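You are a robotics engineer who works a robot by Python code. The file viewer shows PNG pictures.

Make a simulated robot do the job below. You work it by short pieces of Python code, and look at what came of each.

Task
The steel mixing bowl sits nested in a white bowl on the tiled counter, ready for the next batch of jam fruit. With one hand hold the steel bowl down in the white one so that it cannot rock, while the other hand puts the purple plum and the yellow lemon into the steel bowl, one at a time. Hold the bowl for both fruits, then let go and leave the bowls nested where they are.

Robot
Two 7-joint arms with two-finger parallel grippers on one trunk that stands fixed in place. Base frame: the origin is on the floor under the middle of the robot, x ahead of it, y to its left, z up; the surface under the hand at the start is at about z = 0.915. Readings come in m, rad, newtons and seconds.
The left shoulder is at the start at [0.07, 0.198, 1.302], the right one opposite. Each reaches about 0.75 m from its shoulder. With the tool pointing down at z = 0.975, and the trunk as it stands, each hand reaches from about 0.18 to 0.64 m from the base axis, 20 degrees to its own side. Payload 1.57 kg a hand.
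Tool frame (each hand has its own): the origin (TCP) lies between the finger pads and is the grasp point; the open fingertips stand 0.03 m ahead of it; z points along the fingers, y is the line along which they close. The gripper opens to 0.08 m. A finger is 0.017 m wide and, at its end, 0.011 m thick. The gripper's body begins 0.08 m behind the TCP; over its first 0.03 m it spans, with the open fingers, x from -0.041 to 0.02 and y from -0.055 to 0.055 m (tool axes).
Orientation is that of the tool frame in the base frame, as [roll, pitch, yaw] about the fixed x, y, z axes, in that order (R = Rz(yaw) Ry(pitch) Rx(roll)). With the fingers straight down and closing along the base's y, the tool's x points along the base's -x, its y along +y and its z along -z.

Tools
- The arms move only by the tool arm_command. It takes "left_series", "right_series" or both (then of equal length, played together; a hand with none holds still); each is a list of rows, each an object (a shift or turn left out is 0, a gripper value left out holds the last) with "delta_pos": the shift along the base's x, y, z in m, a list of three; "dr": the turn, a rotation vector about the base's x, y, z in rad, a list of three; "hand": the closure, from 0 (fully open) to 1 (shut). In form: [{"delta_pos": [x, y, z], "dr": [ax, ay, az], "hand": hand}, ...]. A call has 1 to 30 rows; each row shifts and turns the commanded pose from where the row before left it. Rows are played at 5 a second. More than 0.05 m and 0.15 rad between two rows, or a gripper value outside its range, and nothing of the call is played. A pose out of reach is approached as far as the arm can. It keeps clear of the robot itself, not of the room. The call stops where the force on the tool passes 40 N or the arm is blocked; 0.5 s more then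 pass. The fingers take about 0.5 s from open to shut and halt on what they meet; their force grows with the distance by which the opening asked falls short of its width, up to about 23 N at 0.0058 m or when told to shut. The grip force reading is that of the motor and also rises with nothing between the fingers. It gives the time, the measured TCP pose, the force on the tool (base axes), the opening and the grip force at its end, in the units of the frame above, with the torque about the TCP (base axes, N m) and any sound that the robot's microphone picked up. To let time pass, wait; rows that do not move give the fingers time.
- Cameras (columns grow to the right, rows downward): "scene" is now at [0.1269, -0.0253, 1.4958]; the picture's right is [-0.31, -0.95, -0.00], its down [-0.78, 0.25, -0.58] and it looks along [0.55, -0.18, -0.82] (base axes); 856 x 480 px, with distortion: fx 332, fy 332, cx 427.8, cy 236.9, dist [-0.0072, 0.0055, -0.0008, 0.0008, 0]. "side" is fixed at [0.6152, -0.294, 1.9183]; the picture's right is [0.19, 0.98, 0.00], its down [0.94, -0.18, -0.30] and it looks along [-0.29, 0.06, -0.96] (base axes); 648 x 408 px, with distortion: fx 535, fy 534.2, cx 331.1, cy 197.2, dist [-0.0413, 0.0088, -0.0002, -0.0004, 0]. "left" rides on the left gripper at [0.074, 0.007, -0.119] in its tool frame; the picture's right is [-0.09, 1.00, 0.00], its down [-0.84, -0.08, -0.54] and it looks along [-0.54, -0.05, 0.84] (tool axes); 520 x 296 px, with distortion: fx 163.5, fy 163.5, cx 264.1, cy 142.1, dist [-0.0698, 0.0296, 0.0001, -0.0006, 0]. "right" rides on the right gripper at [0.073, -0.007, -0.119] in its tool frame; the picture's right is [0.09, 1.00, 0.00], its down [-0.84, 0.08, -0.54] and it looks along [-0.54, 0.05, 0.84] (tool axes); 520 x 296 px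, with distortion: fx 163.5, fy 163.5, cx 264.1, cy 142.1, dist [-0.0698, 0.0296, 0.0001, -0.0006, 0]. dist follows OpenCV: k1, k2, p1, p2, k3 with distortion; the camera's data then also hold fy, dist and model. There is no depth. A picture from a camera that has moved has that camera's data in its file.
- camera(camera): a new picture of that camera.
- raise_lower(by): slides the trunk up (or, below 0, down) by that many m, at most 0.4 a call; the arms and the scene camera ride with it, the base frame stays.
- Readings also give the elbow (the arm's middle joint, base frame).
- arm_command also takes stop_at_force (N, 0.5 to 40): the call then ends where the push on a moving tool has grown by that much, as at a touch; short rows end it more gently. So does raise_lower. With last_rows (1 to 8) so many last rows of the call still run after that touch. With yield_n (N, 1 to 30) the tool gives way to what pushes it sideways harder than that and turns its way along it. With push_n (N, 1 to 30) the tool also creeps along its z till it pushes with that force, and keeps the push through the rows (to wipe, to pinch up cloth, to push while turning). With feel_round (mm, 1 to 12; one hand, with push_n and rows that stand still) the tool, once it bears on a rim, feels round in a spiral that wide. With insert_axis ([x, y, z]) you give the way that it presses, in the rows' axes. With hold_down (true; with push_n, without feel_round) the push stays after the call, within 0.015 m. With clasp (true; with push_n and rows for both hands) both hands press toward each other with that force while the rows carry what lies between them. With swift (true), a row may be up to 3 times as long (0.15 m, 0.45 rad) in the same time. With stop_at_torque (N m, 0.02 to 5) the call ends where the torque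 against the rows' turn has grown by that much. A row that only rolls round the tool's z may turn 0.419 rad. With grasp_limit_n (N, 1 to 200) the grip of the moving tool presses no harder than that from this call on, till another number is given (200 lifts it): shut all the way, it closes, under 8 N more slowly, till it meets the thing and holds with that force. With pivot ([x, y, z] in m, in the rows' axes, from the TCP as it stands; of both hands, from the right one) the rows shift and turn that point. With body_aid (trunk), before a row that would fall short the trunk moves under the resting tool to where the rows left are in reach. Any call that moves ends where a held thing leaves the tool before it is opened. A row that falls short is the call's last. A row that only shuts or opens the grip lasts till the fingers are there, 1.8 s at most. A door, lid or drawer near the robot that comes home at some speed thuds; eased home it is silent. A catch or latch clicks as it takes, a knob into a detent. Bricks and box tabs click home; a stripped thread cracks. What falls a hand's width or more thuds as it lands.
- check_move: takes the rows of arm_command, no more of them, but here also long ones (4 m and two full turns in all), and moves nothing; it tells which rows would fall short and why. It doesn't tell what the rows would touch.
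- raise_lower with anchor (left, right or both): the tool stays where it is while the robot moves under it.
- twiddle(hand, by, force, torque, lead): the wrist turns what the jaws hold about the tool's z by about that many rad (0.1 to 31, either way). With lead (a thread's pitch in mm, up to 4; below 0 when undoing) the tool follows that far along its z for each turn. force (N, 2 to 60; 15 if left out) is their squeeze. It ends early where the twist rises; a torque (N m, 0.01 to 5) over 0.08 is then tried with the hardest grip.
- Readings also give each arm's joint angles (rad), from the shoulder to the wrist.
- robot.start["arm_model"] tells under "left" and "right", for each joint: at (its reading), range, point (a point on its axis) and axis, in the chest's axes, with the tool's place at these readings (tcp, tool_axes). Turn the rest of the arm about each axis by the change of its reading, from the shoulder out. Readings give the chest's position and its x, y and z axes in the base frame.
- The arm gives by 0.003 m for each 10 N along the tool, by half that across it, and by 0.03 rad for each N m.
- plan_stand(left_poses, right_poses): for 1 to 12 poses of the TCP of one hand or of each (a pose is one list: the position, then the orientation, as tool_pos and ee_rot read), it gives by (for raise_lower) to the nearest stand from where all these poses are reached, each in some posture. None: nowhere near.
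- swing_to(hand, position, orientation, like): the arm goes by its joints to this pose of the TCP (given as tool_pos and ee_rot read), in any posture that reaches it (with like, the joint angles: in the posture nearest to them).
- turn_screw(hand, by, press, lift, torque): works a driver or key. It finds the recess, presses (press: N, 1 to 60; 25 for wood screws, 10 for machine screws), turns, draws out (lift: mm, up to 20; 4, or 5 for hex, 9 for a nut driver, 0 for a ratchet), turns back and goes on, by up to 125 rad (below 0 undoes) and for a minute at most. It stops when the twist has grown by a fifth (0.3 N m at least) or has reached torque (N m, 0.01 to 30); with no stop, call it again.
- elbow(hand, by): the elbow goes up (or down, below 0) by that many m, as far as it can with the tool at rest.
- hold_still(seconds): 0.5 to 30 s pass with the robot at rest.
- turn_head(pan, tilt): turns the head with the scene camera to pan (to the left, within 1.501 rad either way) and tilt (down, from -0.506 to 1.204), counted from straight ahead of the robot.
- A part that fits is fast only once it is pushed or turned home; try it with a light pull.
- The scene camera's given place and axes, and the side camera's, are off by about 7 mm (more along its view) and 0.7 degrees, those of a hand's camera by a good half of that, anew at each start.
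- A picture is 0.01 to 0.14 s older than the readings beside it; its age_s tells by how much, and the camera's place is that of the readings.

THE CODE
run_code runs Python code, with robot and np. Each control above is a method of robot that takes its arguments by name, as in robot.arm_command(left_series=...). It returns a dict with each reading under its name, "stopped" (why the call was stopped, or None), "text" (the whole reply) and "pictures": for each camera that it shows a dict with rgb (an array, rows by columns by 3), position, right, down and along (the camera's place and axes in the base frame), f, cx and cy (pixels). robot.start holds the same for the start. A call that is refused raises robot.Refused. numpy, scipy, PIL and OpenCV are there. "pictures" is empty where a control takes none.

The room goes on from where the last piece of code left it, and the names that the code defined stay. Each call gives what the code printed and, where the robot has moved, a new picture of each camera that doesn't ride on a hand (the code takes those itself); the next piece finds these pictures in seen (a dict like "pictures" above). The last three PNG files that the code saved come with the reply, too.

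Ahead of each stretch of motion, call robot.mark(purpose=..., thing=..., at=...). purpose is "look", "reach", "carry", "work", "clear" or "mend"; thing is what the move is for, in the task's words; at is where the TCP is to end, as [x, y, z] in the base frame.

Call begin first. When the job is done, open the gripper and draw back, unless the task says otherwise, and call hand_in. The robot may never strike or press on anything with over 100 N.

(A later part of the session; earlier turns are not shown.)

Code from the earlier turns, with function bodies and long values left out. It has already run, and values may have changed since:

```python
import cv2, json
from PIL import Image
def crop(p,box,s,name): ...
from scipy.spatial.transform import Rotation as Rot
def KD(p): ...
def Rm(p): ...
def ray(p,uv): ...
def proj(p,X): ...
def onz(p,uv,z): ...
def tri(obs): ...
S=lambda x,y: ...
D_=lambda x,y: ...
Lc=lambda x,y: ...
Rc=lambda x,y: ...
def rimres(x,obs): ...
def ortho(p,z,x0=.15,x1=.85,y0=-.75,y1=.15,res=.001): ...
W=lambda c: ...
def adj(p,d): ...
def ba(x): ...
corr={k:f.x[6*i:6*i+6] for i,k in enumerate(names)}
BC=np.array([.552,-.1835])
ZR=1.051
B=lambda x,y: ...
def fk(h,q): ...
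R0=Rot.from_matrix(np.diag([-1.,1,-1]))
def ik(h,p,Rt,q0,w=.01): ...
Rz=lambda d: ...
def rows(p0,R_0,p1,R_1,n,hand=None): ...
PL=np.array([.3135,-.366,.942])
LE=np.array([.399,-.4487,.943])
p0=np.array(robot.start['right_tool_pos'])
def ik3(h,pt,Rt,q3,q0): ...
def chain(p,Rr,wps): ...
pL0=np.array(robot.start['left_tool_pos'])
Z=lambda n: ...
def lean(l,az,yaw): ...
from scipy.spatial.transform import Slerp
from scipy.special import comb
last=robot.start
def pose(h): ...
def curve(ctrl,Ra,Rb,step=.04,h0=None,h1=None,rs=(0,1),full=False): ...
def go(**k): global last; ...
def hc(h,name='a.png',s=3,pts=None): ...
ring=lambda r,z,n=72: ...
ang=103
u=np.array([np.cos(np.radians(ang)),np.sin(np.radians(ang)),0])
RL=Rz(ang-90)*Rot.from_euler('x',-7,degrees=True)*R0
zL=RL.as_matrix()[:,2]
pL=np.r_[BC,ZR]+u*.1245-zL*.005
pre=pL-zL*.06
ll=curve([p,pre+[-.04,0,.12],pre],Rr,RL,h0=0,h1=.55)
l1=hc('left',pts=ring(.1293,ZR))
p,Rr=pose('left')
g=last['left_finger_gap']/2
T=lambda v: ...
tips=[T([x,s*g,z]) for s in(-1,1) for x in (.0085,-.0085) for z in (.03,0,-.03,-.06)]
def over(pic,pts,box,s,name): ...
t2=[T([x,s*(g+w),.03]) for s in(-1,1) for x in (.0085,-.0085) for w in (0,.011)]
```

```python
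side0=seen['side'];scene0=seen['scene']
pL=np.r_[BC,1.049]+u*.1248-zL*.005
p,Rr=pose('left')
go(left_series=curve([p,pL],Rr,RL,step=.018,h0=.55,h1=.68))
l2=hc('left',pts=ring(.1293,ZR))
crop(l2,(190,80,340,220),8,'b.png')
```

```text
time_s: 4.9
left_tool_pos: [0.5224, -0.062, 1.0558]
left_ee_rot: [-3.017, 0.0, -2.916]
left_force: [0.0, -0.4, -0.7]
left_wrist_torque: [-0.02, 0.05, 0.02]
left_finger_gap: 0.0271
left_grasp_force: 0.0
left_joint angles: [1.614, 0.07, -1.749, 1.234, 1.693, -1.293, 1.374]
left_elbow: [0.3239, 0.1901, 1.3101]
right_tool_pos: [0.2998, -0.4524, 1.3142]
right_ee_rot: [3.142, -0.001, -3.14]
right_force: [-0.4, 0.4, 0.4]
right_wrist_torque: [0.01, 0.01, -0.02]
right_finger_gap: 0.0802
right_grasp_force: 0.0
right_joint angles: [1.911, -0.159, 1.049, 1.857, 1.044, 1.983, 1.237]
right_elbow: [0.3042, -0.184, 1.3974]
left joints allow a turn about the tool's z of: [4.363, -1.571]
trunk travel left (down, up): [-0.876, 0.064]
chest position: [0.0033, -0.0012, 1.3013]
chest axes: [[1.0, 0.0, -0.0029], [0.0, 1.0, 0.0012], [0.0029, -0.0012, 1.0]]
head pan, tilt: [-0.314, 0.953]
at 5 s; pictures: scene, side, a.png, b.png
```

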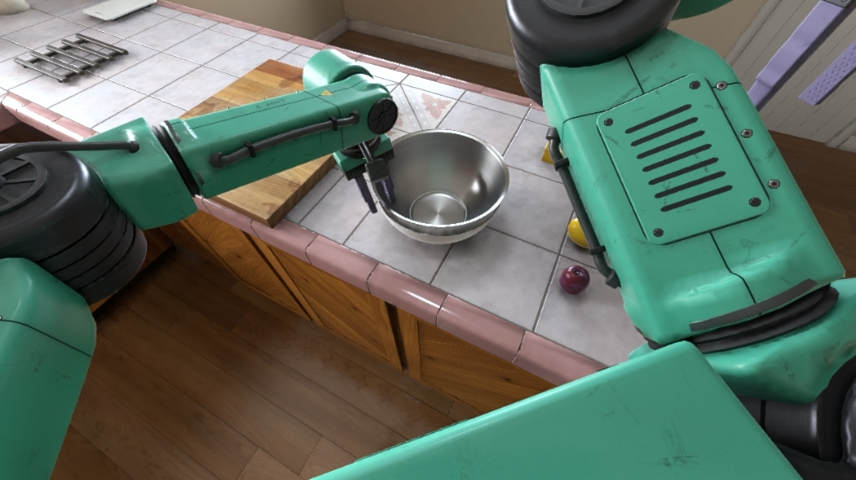

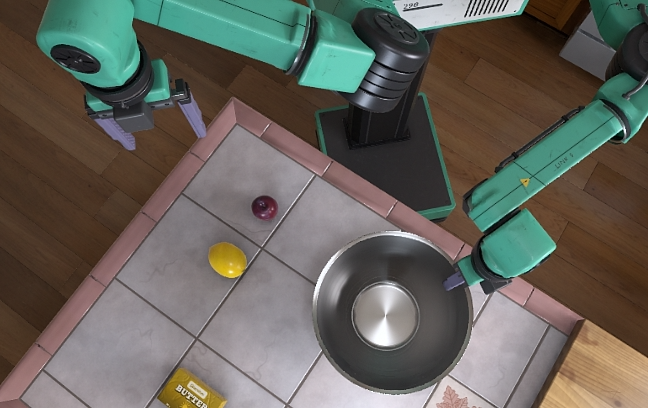

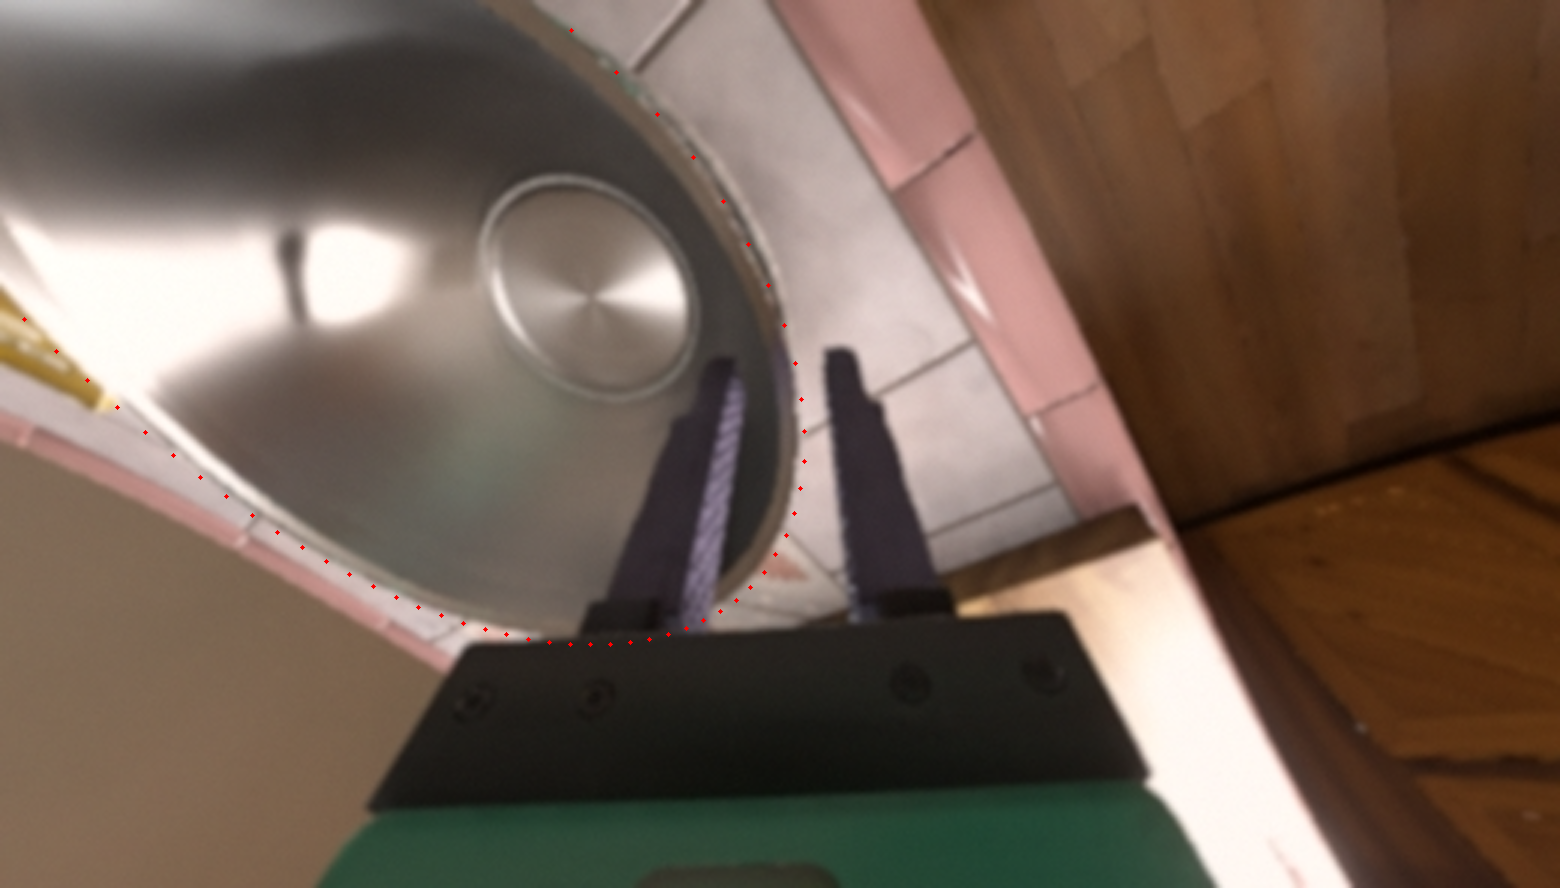

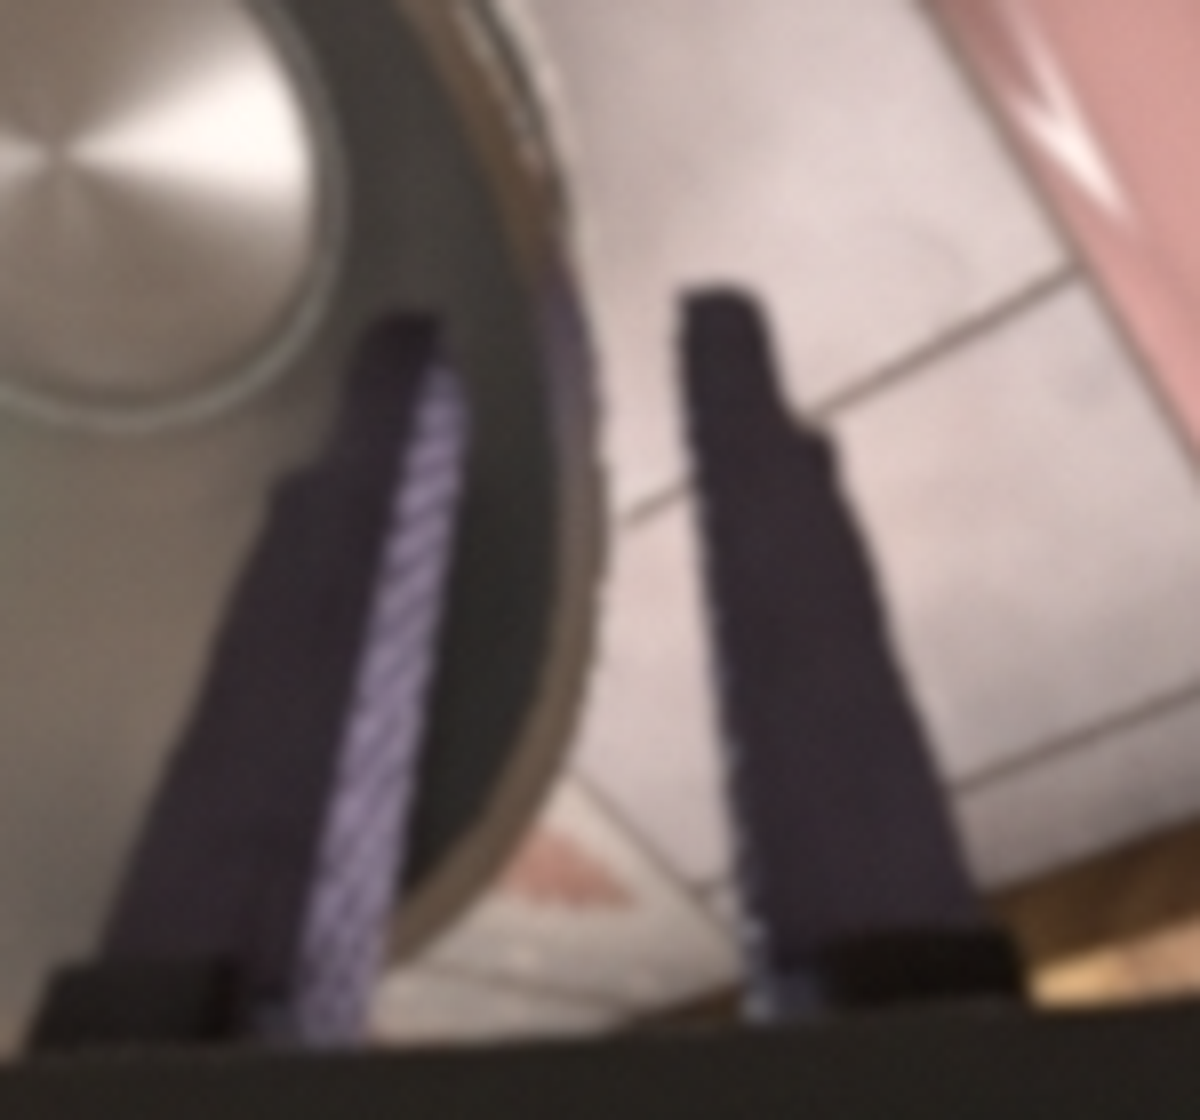

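```python
robot.mark(purpose='work',thing='steel bowl',at=pL.tolist())
go(left_series=[dict(hand=1.0),dict(hand=1.0),dict(hand=1.0)],grasp_limit_n=20)
l3=hc('left',pts=ring(.1293,ZR))
s1=robot.camera(camera='side')['pictures']['side'];c1=robot.camera(camera='scene')['pictures']['scene']
def cmp(a,b,box,s,name):
    Image.fromarray(np.hstack([cv2.resize(x['rgb'][box[1]:box[3],box[0]:box[2]],None,fx=s,fy=s,interpolation=cv2.INTER_CUBIC) for x in (a,b)])).save(name)
over(adj(s1,corr['sd']),ring(.1293,ZR),(300,220,490,408),5,'b.png')
over(adj(c1,corr['sc']),ring(.1293,ZR),(345,115,525,255),6,'c.png')
```

```text
time_s: 6.2
left_tool_pos: [0.5213, -0.0628, 1.0566]
left_ee_rot: [-3.005, 0.002, -2.924]
left_force: [-2.0, -0.2, 1.7]
left_mean force: [-1.14, -0.41, 0.94]
left_wrist_torque: [-0.42, -0.13, -0.13]
left_finger_gap: 0.0102
left_grasp_force: 16.2
left_joint angles: [1.613, 0.079, -1.745, 1.244, 1.691, -1.286, 1.37]
left_elbow: [0.3227, 0.1923, 1.3039]
right_tool_pos: [0.2993, -0.4524, 1.3143]
right_ee_rot: [3.142, -0.001, -3.14]
right_force: [-0.6, 0.5, -0.3]
right_mean force: [0.18, -0.13, 0.14]
right_wrist_torque: [0.0, -0.01, 0.03]
right_finger_gap: 0.0802
right_grasp_force: 0.0
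right_joint angles: [1.909, -0.159, 1.049, 1.855, 1.045, 1.983, 1.239]
right_elbow: [0.3042, -0.184, 1.3974]
left joints allow a turn about the tool's z of: [4.363, -1.571]
trunk travel left (down, up): [-0.876, 0.064]
chest position: [0.0024, -0.0018, 1.3014]
chest axes: [[1.0, 0.0, -0.002], [0.0, 1.0, 0.0011], [0.002, -0.0011, 1.0]]
head pan, tilt: [-0.314, 0.953]
at 6 s; pictures: scene, side, a.png, b.png, c.png
```

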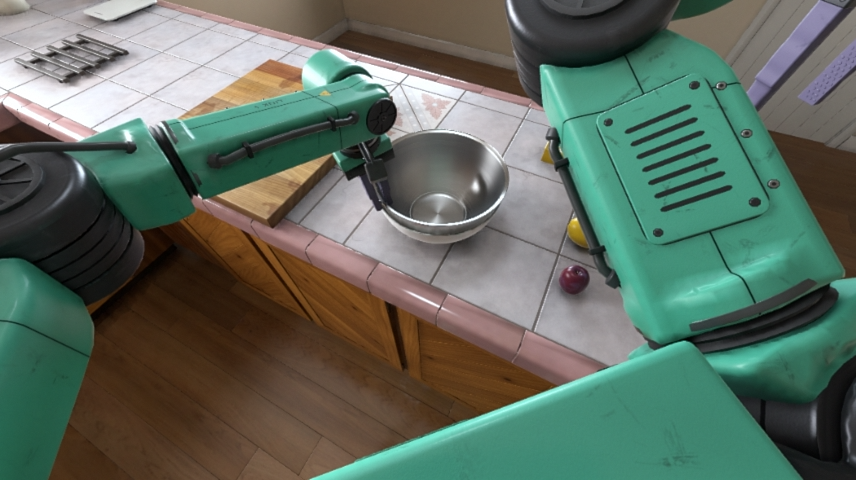

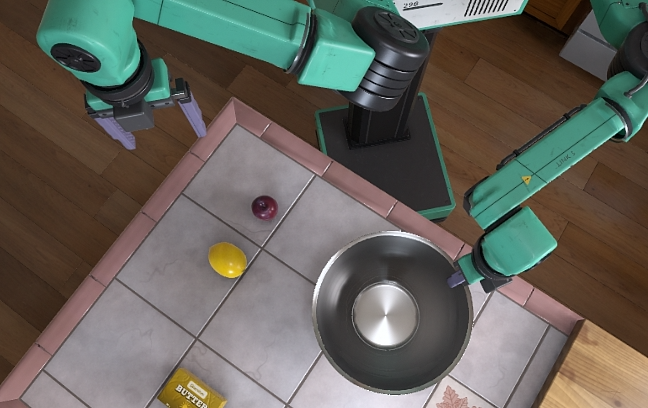

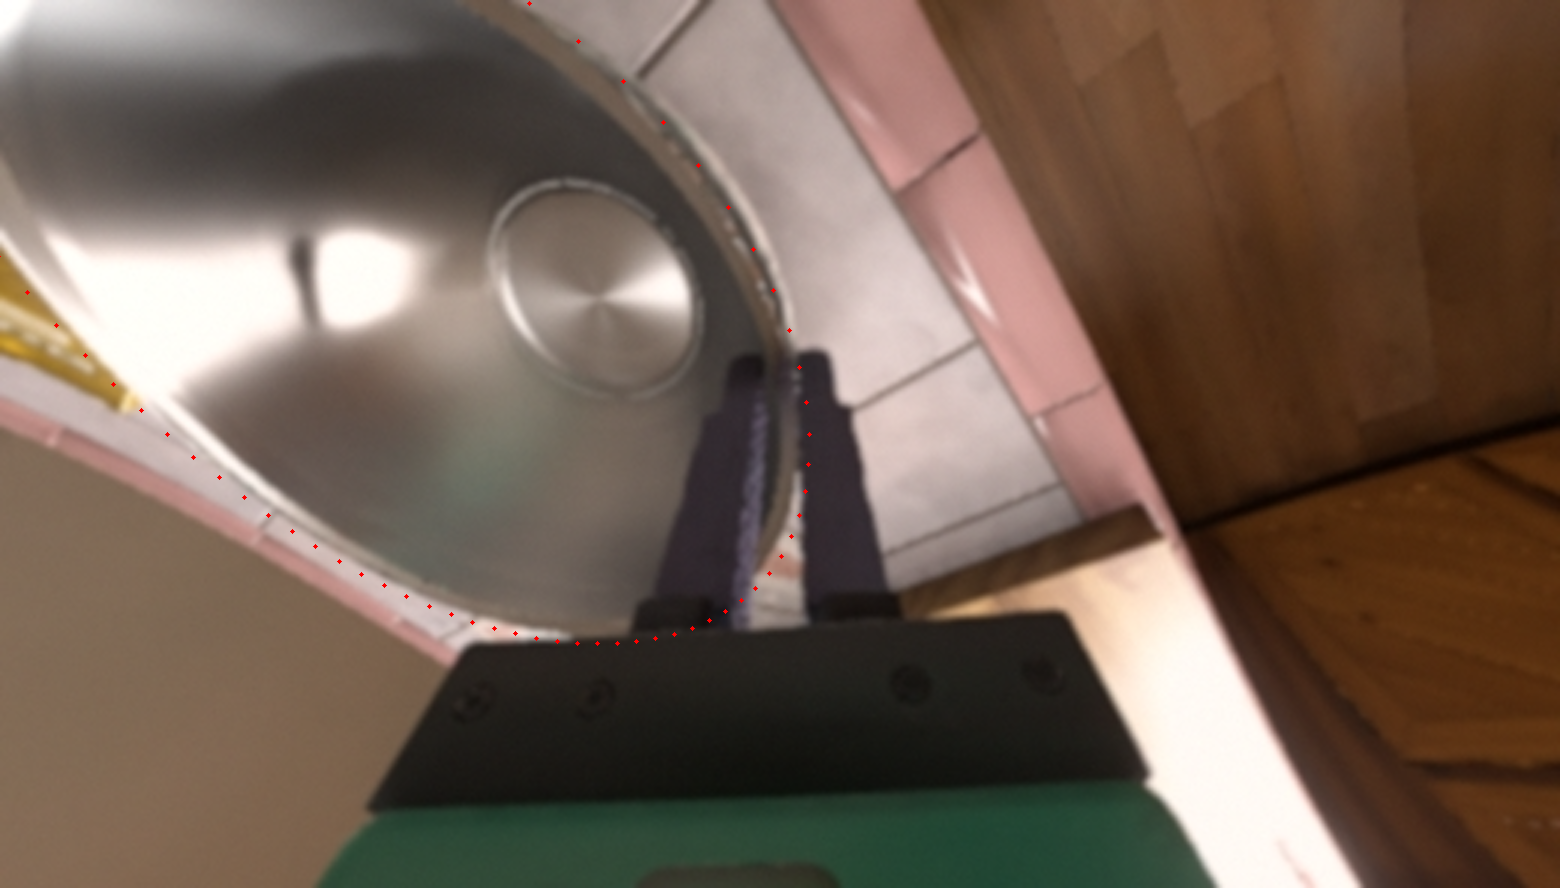

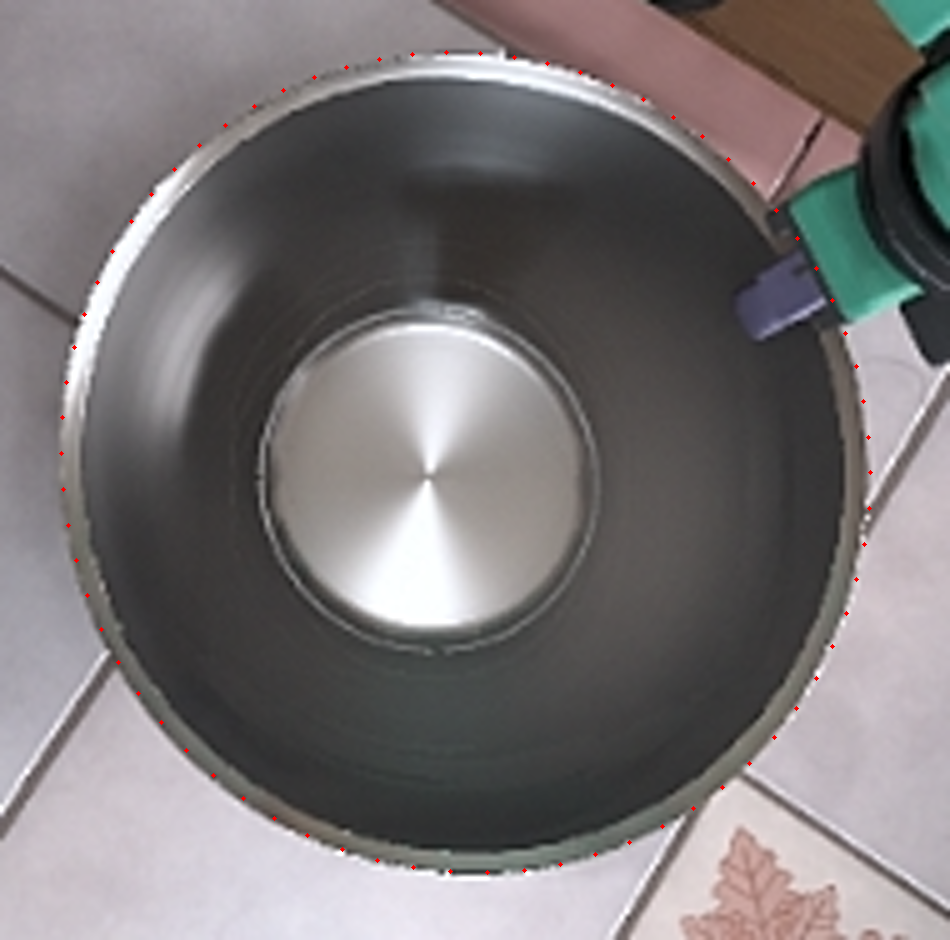

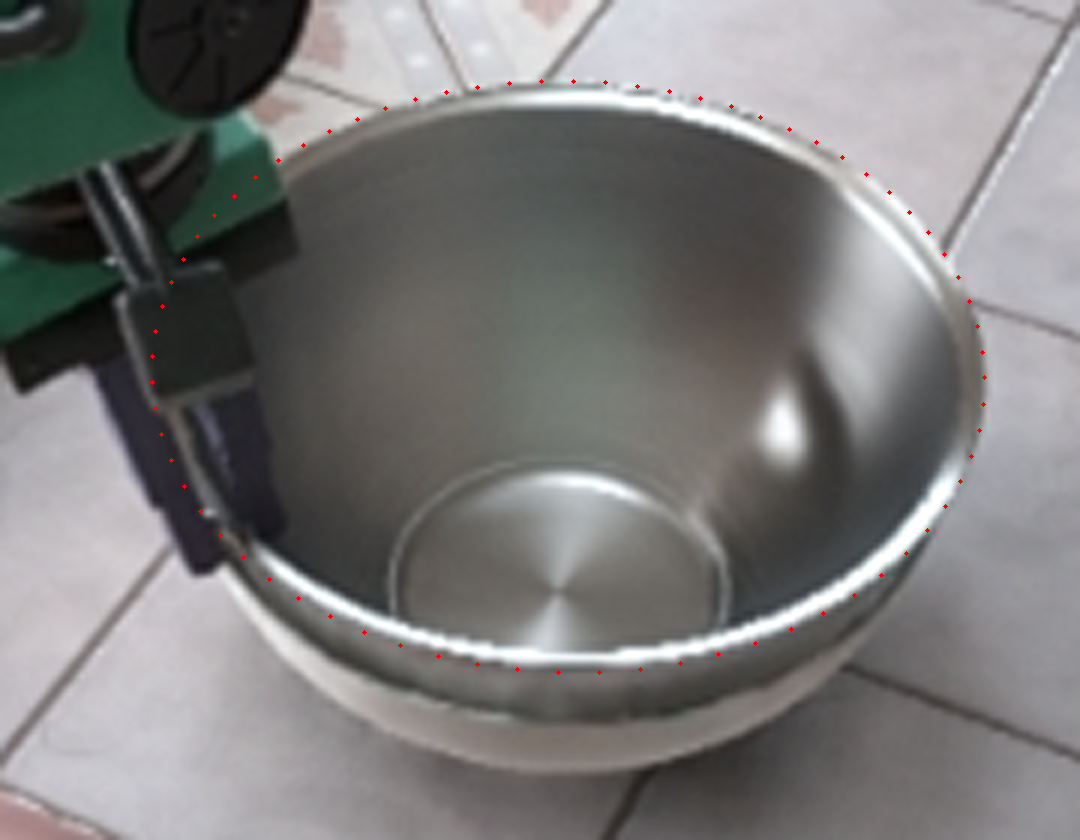

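```python
go(left_series=Z(5),push_n=5,hold_down=True)
s1=robot.camera(camera='side')['pictures']['side'];c1=robot.camera(camera='scene')['pictures']['scene']
over(adj(s1,corr['sd']),ring(.1293,ZR),(300,220,490,408),4,'b.png')
over(adj(c1,corr['sc']),ring(.1293,ZR),(345,115,525,255),5,'c.png')
```

```text
time_s: 7.5
left_tool_pos: [0.5217, -0.0627, 1.0563]
left_ee_rot: [-3.005, 0.002, -2.924]
left_force: [-2.6, 0.4, 5.7]
left_mean force: [-2.08, 0.01, 4.44]
left_still pressing with: 5
left_wrist_torque: [-0.44, -0.02, -0.2]
left_finger_gap: 0.0101
left_grasp_force: 16.8
left_joint angles: [1.611, 0.073, -1.744, 1.234, 1.691, -1.288, 1.363]
left_elbow: [0.3244, 0.1885, 1.3072]
right_tool_pos: [0.2985, -0.4516, 1.3138]
right_ee_rot: [-3.14, -0.001, -3.14]
right_force: [-0.1, 0.2, -0.8]
right_mean force: [0.13, -0.07, 0.11]
right_wrist_torque: [-0.01, 0.03, -0.02]
right_finger_gap: 0.0802
right_grasp_force: 0.0
right_joint angles: [1.909, -0.159, 1.051, 1.855, 1.047, 1.983, 1.241]
right_elbow: [0.3042, -0.184, 1.3974]
left joints allow a turn about the tool's z of: [4.363, -1.571]
trunk travel left (down, up): [-0.876, 0.064]
chest position: [0.0019, -0.0009, 1.3007]
chest axes: [[1.0, 0.0001, -0.0013], [-0.0001, 1.0, 0.0007], [0.0013, -0.0007, 1.0]]
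head pan, tilt: [-0.314, 0.953]
at 7 s; pictures: scene, side, b.png, c.png
```

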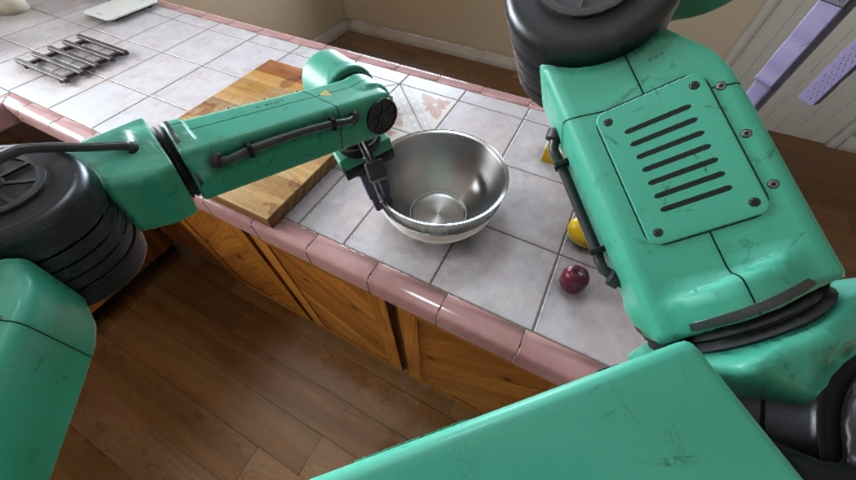

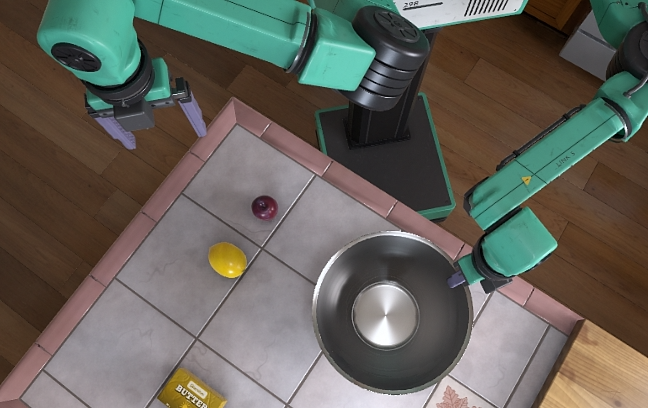

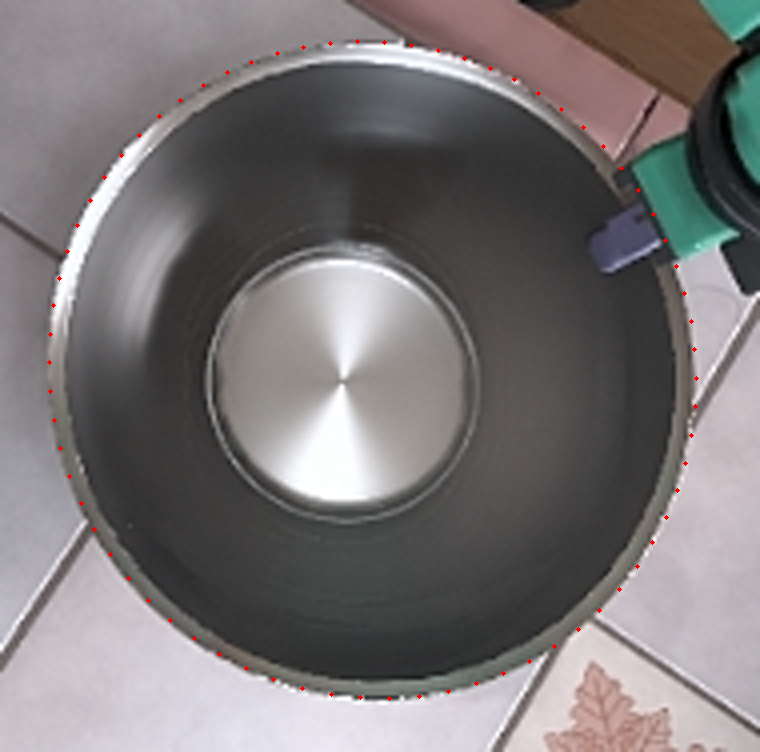

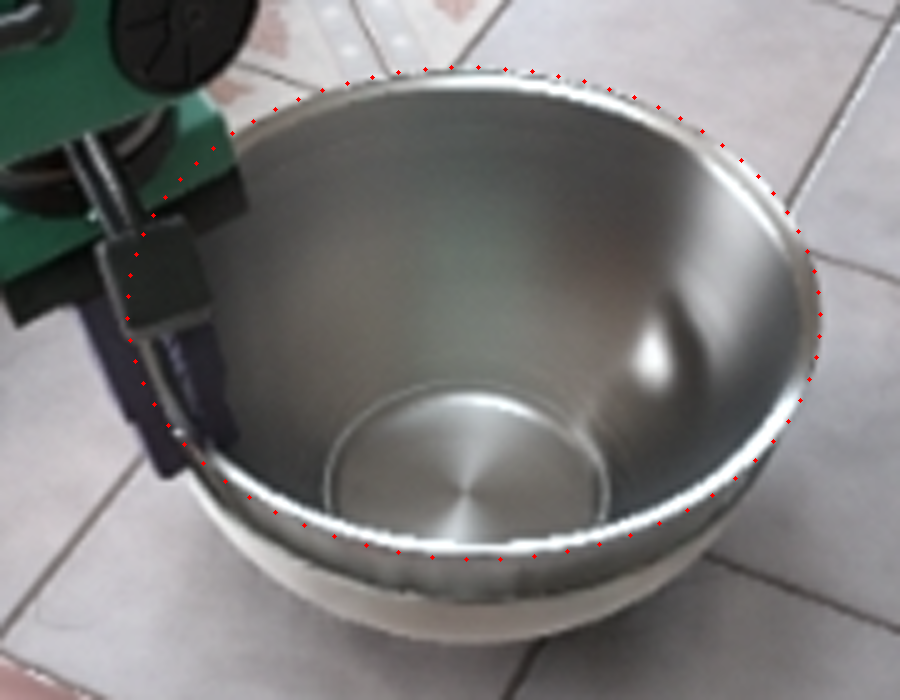

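```python
def box(x,y,z,n=5): return np.stack(np.meshgrid(np.linspace(*x,n),np.linspace(*y,n),np.linspace(*z,n)),-1).reshape(-1,3)
def parts(g):
    return dict(f=np.vstack([box((-.009,.009),(s*g/2,s*(g/2+.011)),(0,.03)) for s in(-1,1)]+[box((-.009,.009),(s*g/2,s*(g/2+.016)),(-.08,0)) for s in(-1,1)]),
      body=box((-.045,.022),(-.06,.06),(-.13,-.08),9),cam=box((.058,.10),(-.025,.025),(-.15,-.105)),wrist=box((-.042,.042),(-.042,.042),(-.25,-.13),7))
pl_,Rl_=pose('left');LP=pl_+Rl_.apply(np.vstack(list(parts(.01).values())))
from scipy.spatial import cKDTree
LT=cKDTree(LP)
prof=np.array([[0,.9255],[.055,.9255],[.062,.93],[.08,.943],[.098,.965],[.11,.99],[.116,1.014],[.121,1.05],[.129,1.05],[.125,1.014],[.118,.985],[.10,.95]])
pf=np.vstack([np.linspace(a,b,20) for a,b in zip(prof[:-1],prof[1:])]);PT=cKDTree(pf)
bd=lambda X:PT.query(np.c_[np.hypot(*(np.atleast_2d(X)[:,:2]-BC).T),np.atleast_2d(X)[:,2]])[0].min()
def clear(Pn,Rn,g,fr=0,show=True):
    out=[]
    for i in range(len(Pn)):
        d={k:bd(Pn[i]+Rn[i].apply(v)) for k,v in parts(g).items()}
        d['left']=LT.query(Pn[i]+Rn[i].apply(np.vstack(list(parts(g).values()))))[0].min()
        d['fruit']=bd(Pn[i]+Rn[i].apply([0,0,.014]))-fr
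        if show: print(Pn[i].round(3),{k:round(float(v),3) for k,v in d.items()})
Rp=Rz(10)*R0;gp=np.r_[PL[:2],.955]
Rpb=lean(13,70,5)
fp=np.r_[BC+.033*np.array([np.cos(np.radians(200)),np.sin(np.radians(200))]),.9255+.027]
pp=fp-Rpb.apply([0,0,.014]);print(pp)
ctrl=[gp,gp+[0,0,.17],[.40,-.31,1.15],[.51,-.22,1.20],pp+[0,-.005,.17],pp+[0,0,.018]]
rr,Pn,Rn=curve(ctrl,Rp,Rpb,rs=(.05,.5),full=True);clear(Pn,Rn,.05,.027)
p,Rr=pose('right')
print(len(rr),robot.check_move(right_series=rows(p,Rr,gp,Rp,3)+rr+rows(Pn[-1],Rpb,pp,Rpb,1))['text'])
clear([pp],[Rpb],.064,.027)
```

```text
[ 0.51991301 -0.19774605  0.96614118]
[ 0.314 -0.366  0.955] {'f': 0.147, 'body': 0.106, 'cam': 0.215, 'wrist': 0.121, 'left': 0.233, 'fruit': 0.161}
[ 0.314 -0.366  0.968] {'f': 0.146, 'body': 0.106, 'cam': 0.216, 'wrist': 0.125, 'left': 0.229, 'fruit': 0.157}
[ 0.316 -0.365  0.994] {'f': 0.144, 'body': 0.107, 'cam': 0.219, 'wrist': 0.136, 'left': 0.222, 'fruit': 0.149}
[ 0.323 -0.36   1.032] {'f': 0.135, 'body': 0.117, 'cam': 0.224, 'wrist': 0.158, 'left': 0.217, 'fruit': 0.135}
[ 0.336 -0.35   1.067] {'f': 0.118, 'body': 0.132, 'cam': 0.228, 'wrist': 0.18, 'left': 0.205, 'fruit': 0.116}
[ 0.356 -0.336  1.097] {'f': 0.095, 'body': 0.149, 'cam': 0.228, 'wrist': 0.199, 'left': 0.192, 'fruit': 0.095}
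[ 0.381 -0.318  1.121] {'f': 0.077, 'body': 0.164, 'cam': 0.225, 'wrist': 0.214, 'left': 0.178, 'fruit': 0.077}
[ 0.409 -0.297  1.138] {'f': 0.07, 'body': 0.173, 'cam': 0.22, 'wrist': 0.223, 'left': 0.161, 'fruit': 0.063}
[ 0.439 -0.274  1.148] {'f': 0.067, 'body': 0.174, 'cam': 0.212, 'wrist': 0.225, 'left': 0.134, 'fruit': 0.058}
[ 0.469 -0.249  1.148] {'f': 0.06, 'body': 0.167, 'cam': 0.198, 'wrist': 0.218, 'left': 0.1, 'fruit': 0.059}
[ 0.495 -0.226  1.131] {'f': 0.051, 'body': 0.146, 'cam': 0.174, 'wrist': 0.197, 'left': 0.072, 'fruit': 0.058}
[ 0.511 -0.211  1.099] {'f': 0.05, 'body': 0.113, 'cam': 0.14, 'wrist': 0.163, 'left': 0.059, 'fruit': 0.055}
[ 0.517 -0.203  1.062] {'f': 0.048, 'body': 0.076, 'cam': 0.102, 'wrist': 0.126, 'left': 0.047, 'fruit': 0.055}
[ 0.519 -0.2    1.023] {'f': 0.044, 'body': 0.039, 'cam': 0.063, 'wrist': 0.087, 'left': 0.048, 'fruit': 0.05}
[ 0.52  -0.198  0.997] {'f': 0.027, 'body': 0.018, 'cam': 0.037, 'wrist': 0.061, 'left': 0.052, 'fruit': 0.031}
[ 0.52  -0.198  0.984] {'f': 0.017, 'body': 0.014, 'cam': 0.024, 'wrist': 0.048, 'left': 0.055, 'fruit': 0.018}
15 every row is in reach
[ 0.52  -0.198  0.966] {'f': 0.0, 'body': 0.01, 'cam': 0.007, 'wrist': 0.03, 'left': 0.064, 'fruit': 0.0}
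at 7 s; pictures: scene, side
```

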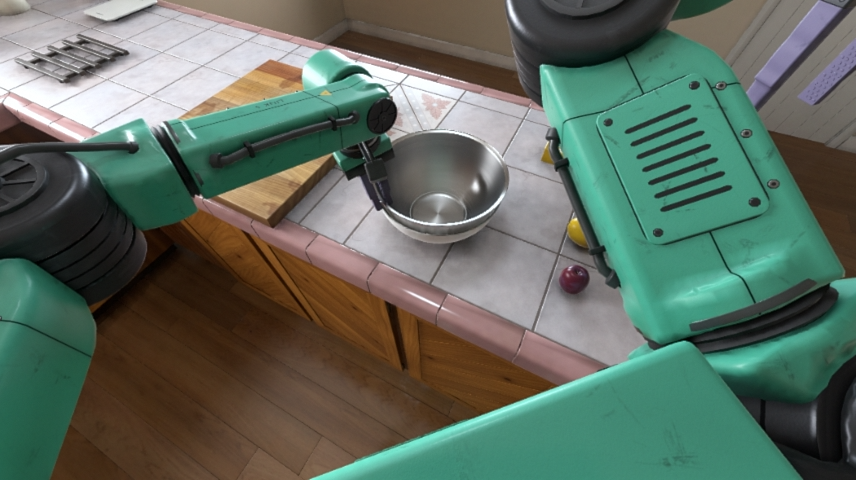

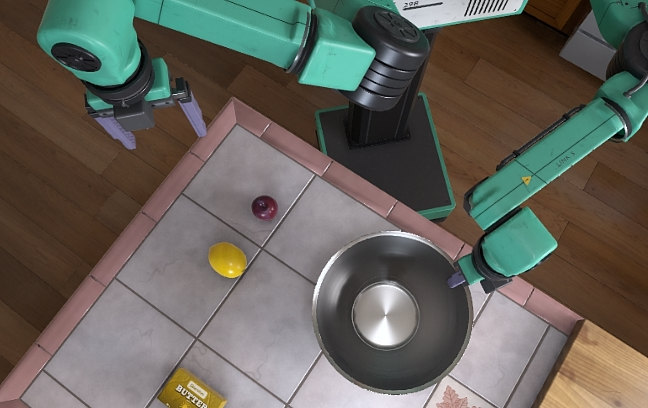

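```python
e=lambda a:np.array([np.cos(np.radians(a)),np.sin(np.radians(a))])
gp=np.r_[PL[:2],.958]
for l,az,yaw,oa,orr in ((10,70,0,170,.028),(10,85,0,170,.028),(8,85,0,170,.028),(10,85,-15,170,.03),(10,85,0,195,.028),(8,90,-10,195,.028),(10,70,20,20,.03),(10,70,45,45,.03)):
    Rpb=lean(l,az,yaw);fp=np.r_[BC+orr*e(oa),.9255+.026];pp=fp-Rpb.apply([0,0,.017])
    ctrl=[gp,gp+[0,0,.15],[.40,-.31,1.13],[.50,-.22,1.17],pp+[0,-.015,.16],pp+[0,0,.018]]
    rr,Pn,Rn=curve(ctrl,R0,Rpb,rs=(.05,.5),full=True)
    print(l,az,yaw,oa,orr,robot.check_move(right_series=rows(p,Rr,gp,R0,3)+rr+rows(Pn[-1],Rpb,pp,Rpb,1))['text'][:150]);clear([pp],[Rpb],.062,.026)
```

```text
10 70 0 170 0.028 right hand would fall short: row 13, 14, 15, 16, 17, 18 (row 13: the arm would meet the robot's body; short by 0.036 m and 0.0 rad; another posture of
[ 0.523 -0.181  0.968] {'f': 0.006, 'body': 0.029, 'cam': 0.012, 'wrist': 0.043, 'left': 0.047, 'fruit': 0.003}
10 85 0 170 0.028 every row is in reach
[ 0.524 -0.182  0.968] {'f': 0.006, 'body': 0.031, 'cam': 0.016, 'wrist': 0.046, 'left': 0.048, 'fruit': 0.003}
8 85 0 170 0.028 right hand would fall short: row 13, 14, 15, 16, 17, 18 (row 13: the arm would meet the robot's body; short by 0.02 m and 0.0 rad; another posture of 
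[ 0.524 -0.181  0.968] {'f': 0.007, 'body': 0.034, 'cam': 0.018, 'wrist': 0.05, 'left': 0.046, 'fruit': 0.003}
10 85 -15 170 0.03 every row is in reach
[ 0.522 -0.181  0.968] {'f': 0.004, 'body': 0.027, 'cam': 0.02, 'wrist': 0.047, 'left': 0.045, 'fruit': 0.003}
10 85 0 195 0.028 every row is in reach
[ 0.525 -0.194  0.968] {'f': 0.003, 'body': 0.021, 'cam': 0.016, 'wrist': 0.043, 'left': 0.056, 'fruit': 0.003}
8 90 -10 195 0.028 every row is in reach
[ 0.525 -0.193  0.968] {'f': 0.002, 'body': 0.023, 'cam': 0.021, 'wrist': 0.048, 'left': 0.051, 'fruit': 0.003}
10 70 20 20 0.03 every row is in reach
[ 0.579 -0.176  0.968] {'f': 0.006, 'body': 0.023, 'cam': 0.03, 'wrist': 0.059, 'left': 0.046, 'fruit': 0.003}
10 70 45 45 0.03 every row is in reach
[ 0.572 -0.165  0.968] {'f': 0.008, 'body': 0.031, 'cam': 0.027, 'wrist': 0.069, 'left': 0.03, 'fruit': 0.003}
at 7 s; pictures: scene, side
```

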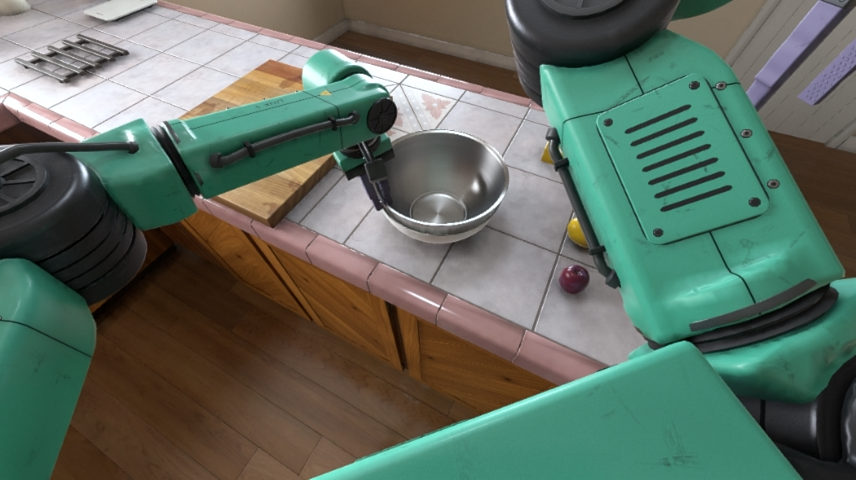

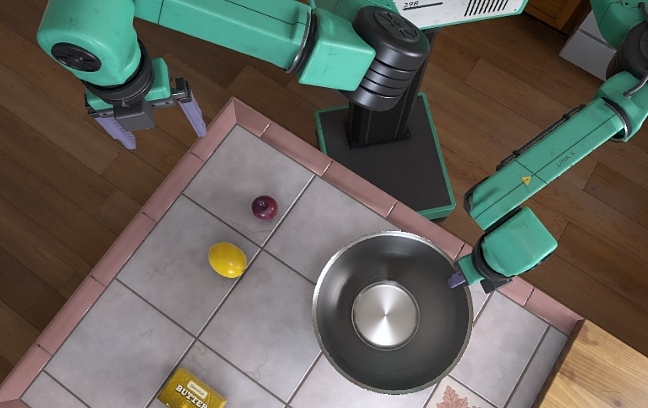

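```python
p,Rr=pose('right')
pre=gp+[0,0,.065]
rr=curve([p,pre+[0,0,.1],pre],Rr,R0,step=.042)
print(robot.check_move(right_series=rr+rows(pre,R0,gp,R0,2))['text'])
robot.mark(purpose='reach',thing='purple plum',at=gp.tolist())
go(right_series=rr)
p,Rr=pose('right');g=last['right_finger_gap']/2
tips=[p+Rr.apply([x,s*g,z]) for s in(-1,1) for x in (.008,-.008) for z in (.03,0,-.03)]
r1=hc('right',pts=tips+[PL,LE])
over(r1,tips+[PL,LE],(190,60,340,180),8,'b.png')
```

```text
every row is in reach
time_s: 11.8
left_tool_pos: [0.5236, -0.0618, 1.0567]
left_ee_rot: [-3.005, 0.002, -2.924]
left_force: [-2.8, 0.7, 3.9]
left_still pressing with: 5
left_wrist_torque: [-0.44, -0.07, -0.24]
left_finger_gap: 0.0102
left_grasp_force: 16.3
left_joint angles: [1.607, 0.072, -1.745, 1.232, 1.689, -1.286, 1.363]
left_elbow: [0.3227, 0.1889, 1.3037]
right_tool_pos: [0.3114, -0.3653, 1.0248]
right_ee_rot: [-3.14, -0.001, -3.14]
right_force: [0.2, -0.4, -0.4]
right_wrist_torque: [-0.03, 0.02, 0.01]
right_finger_gap: 0.0802
right_grasp_force: 0.1
right_joint angles: [2.564, 0.15, 2.431, 2.346, 0.82, 0.365, 1.674]
right_elbow: [0.2223, -0.2541, 1.4961]
right joints allow a turn about the tool's z of: [1.571, -6.109]
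trunk travel left (down, up): [-0.876, 0.064]
chest position: [0.0019, -0.0008, 1.301]
chest axes: [[1.0, 0.0, -0.0013], [0.0, 1.0, 0.0007], [0.0013, -0.0007, 1.0]]
head pan, tilt: [-0.314, 0.953]
at 12 s; pictures: scene, side, a.png, b.png
```

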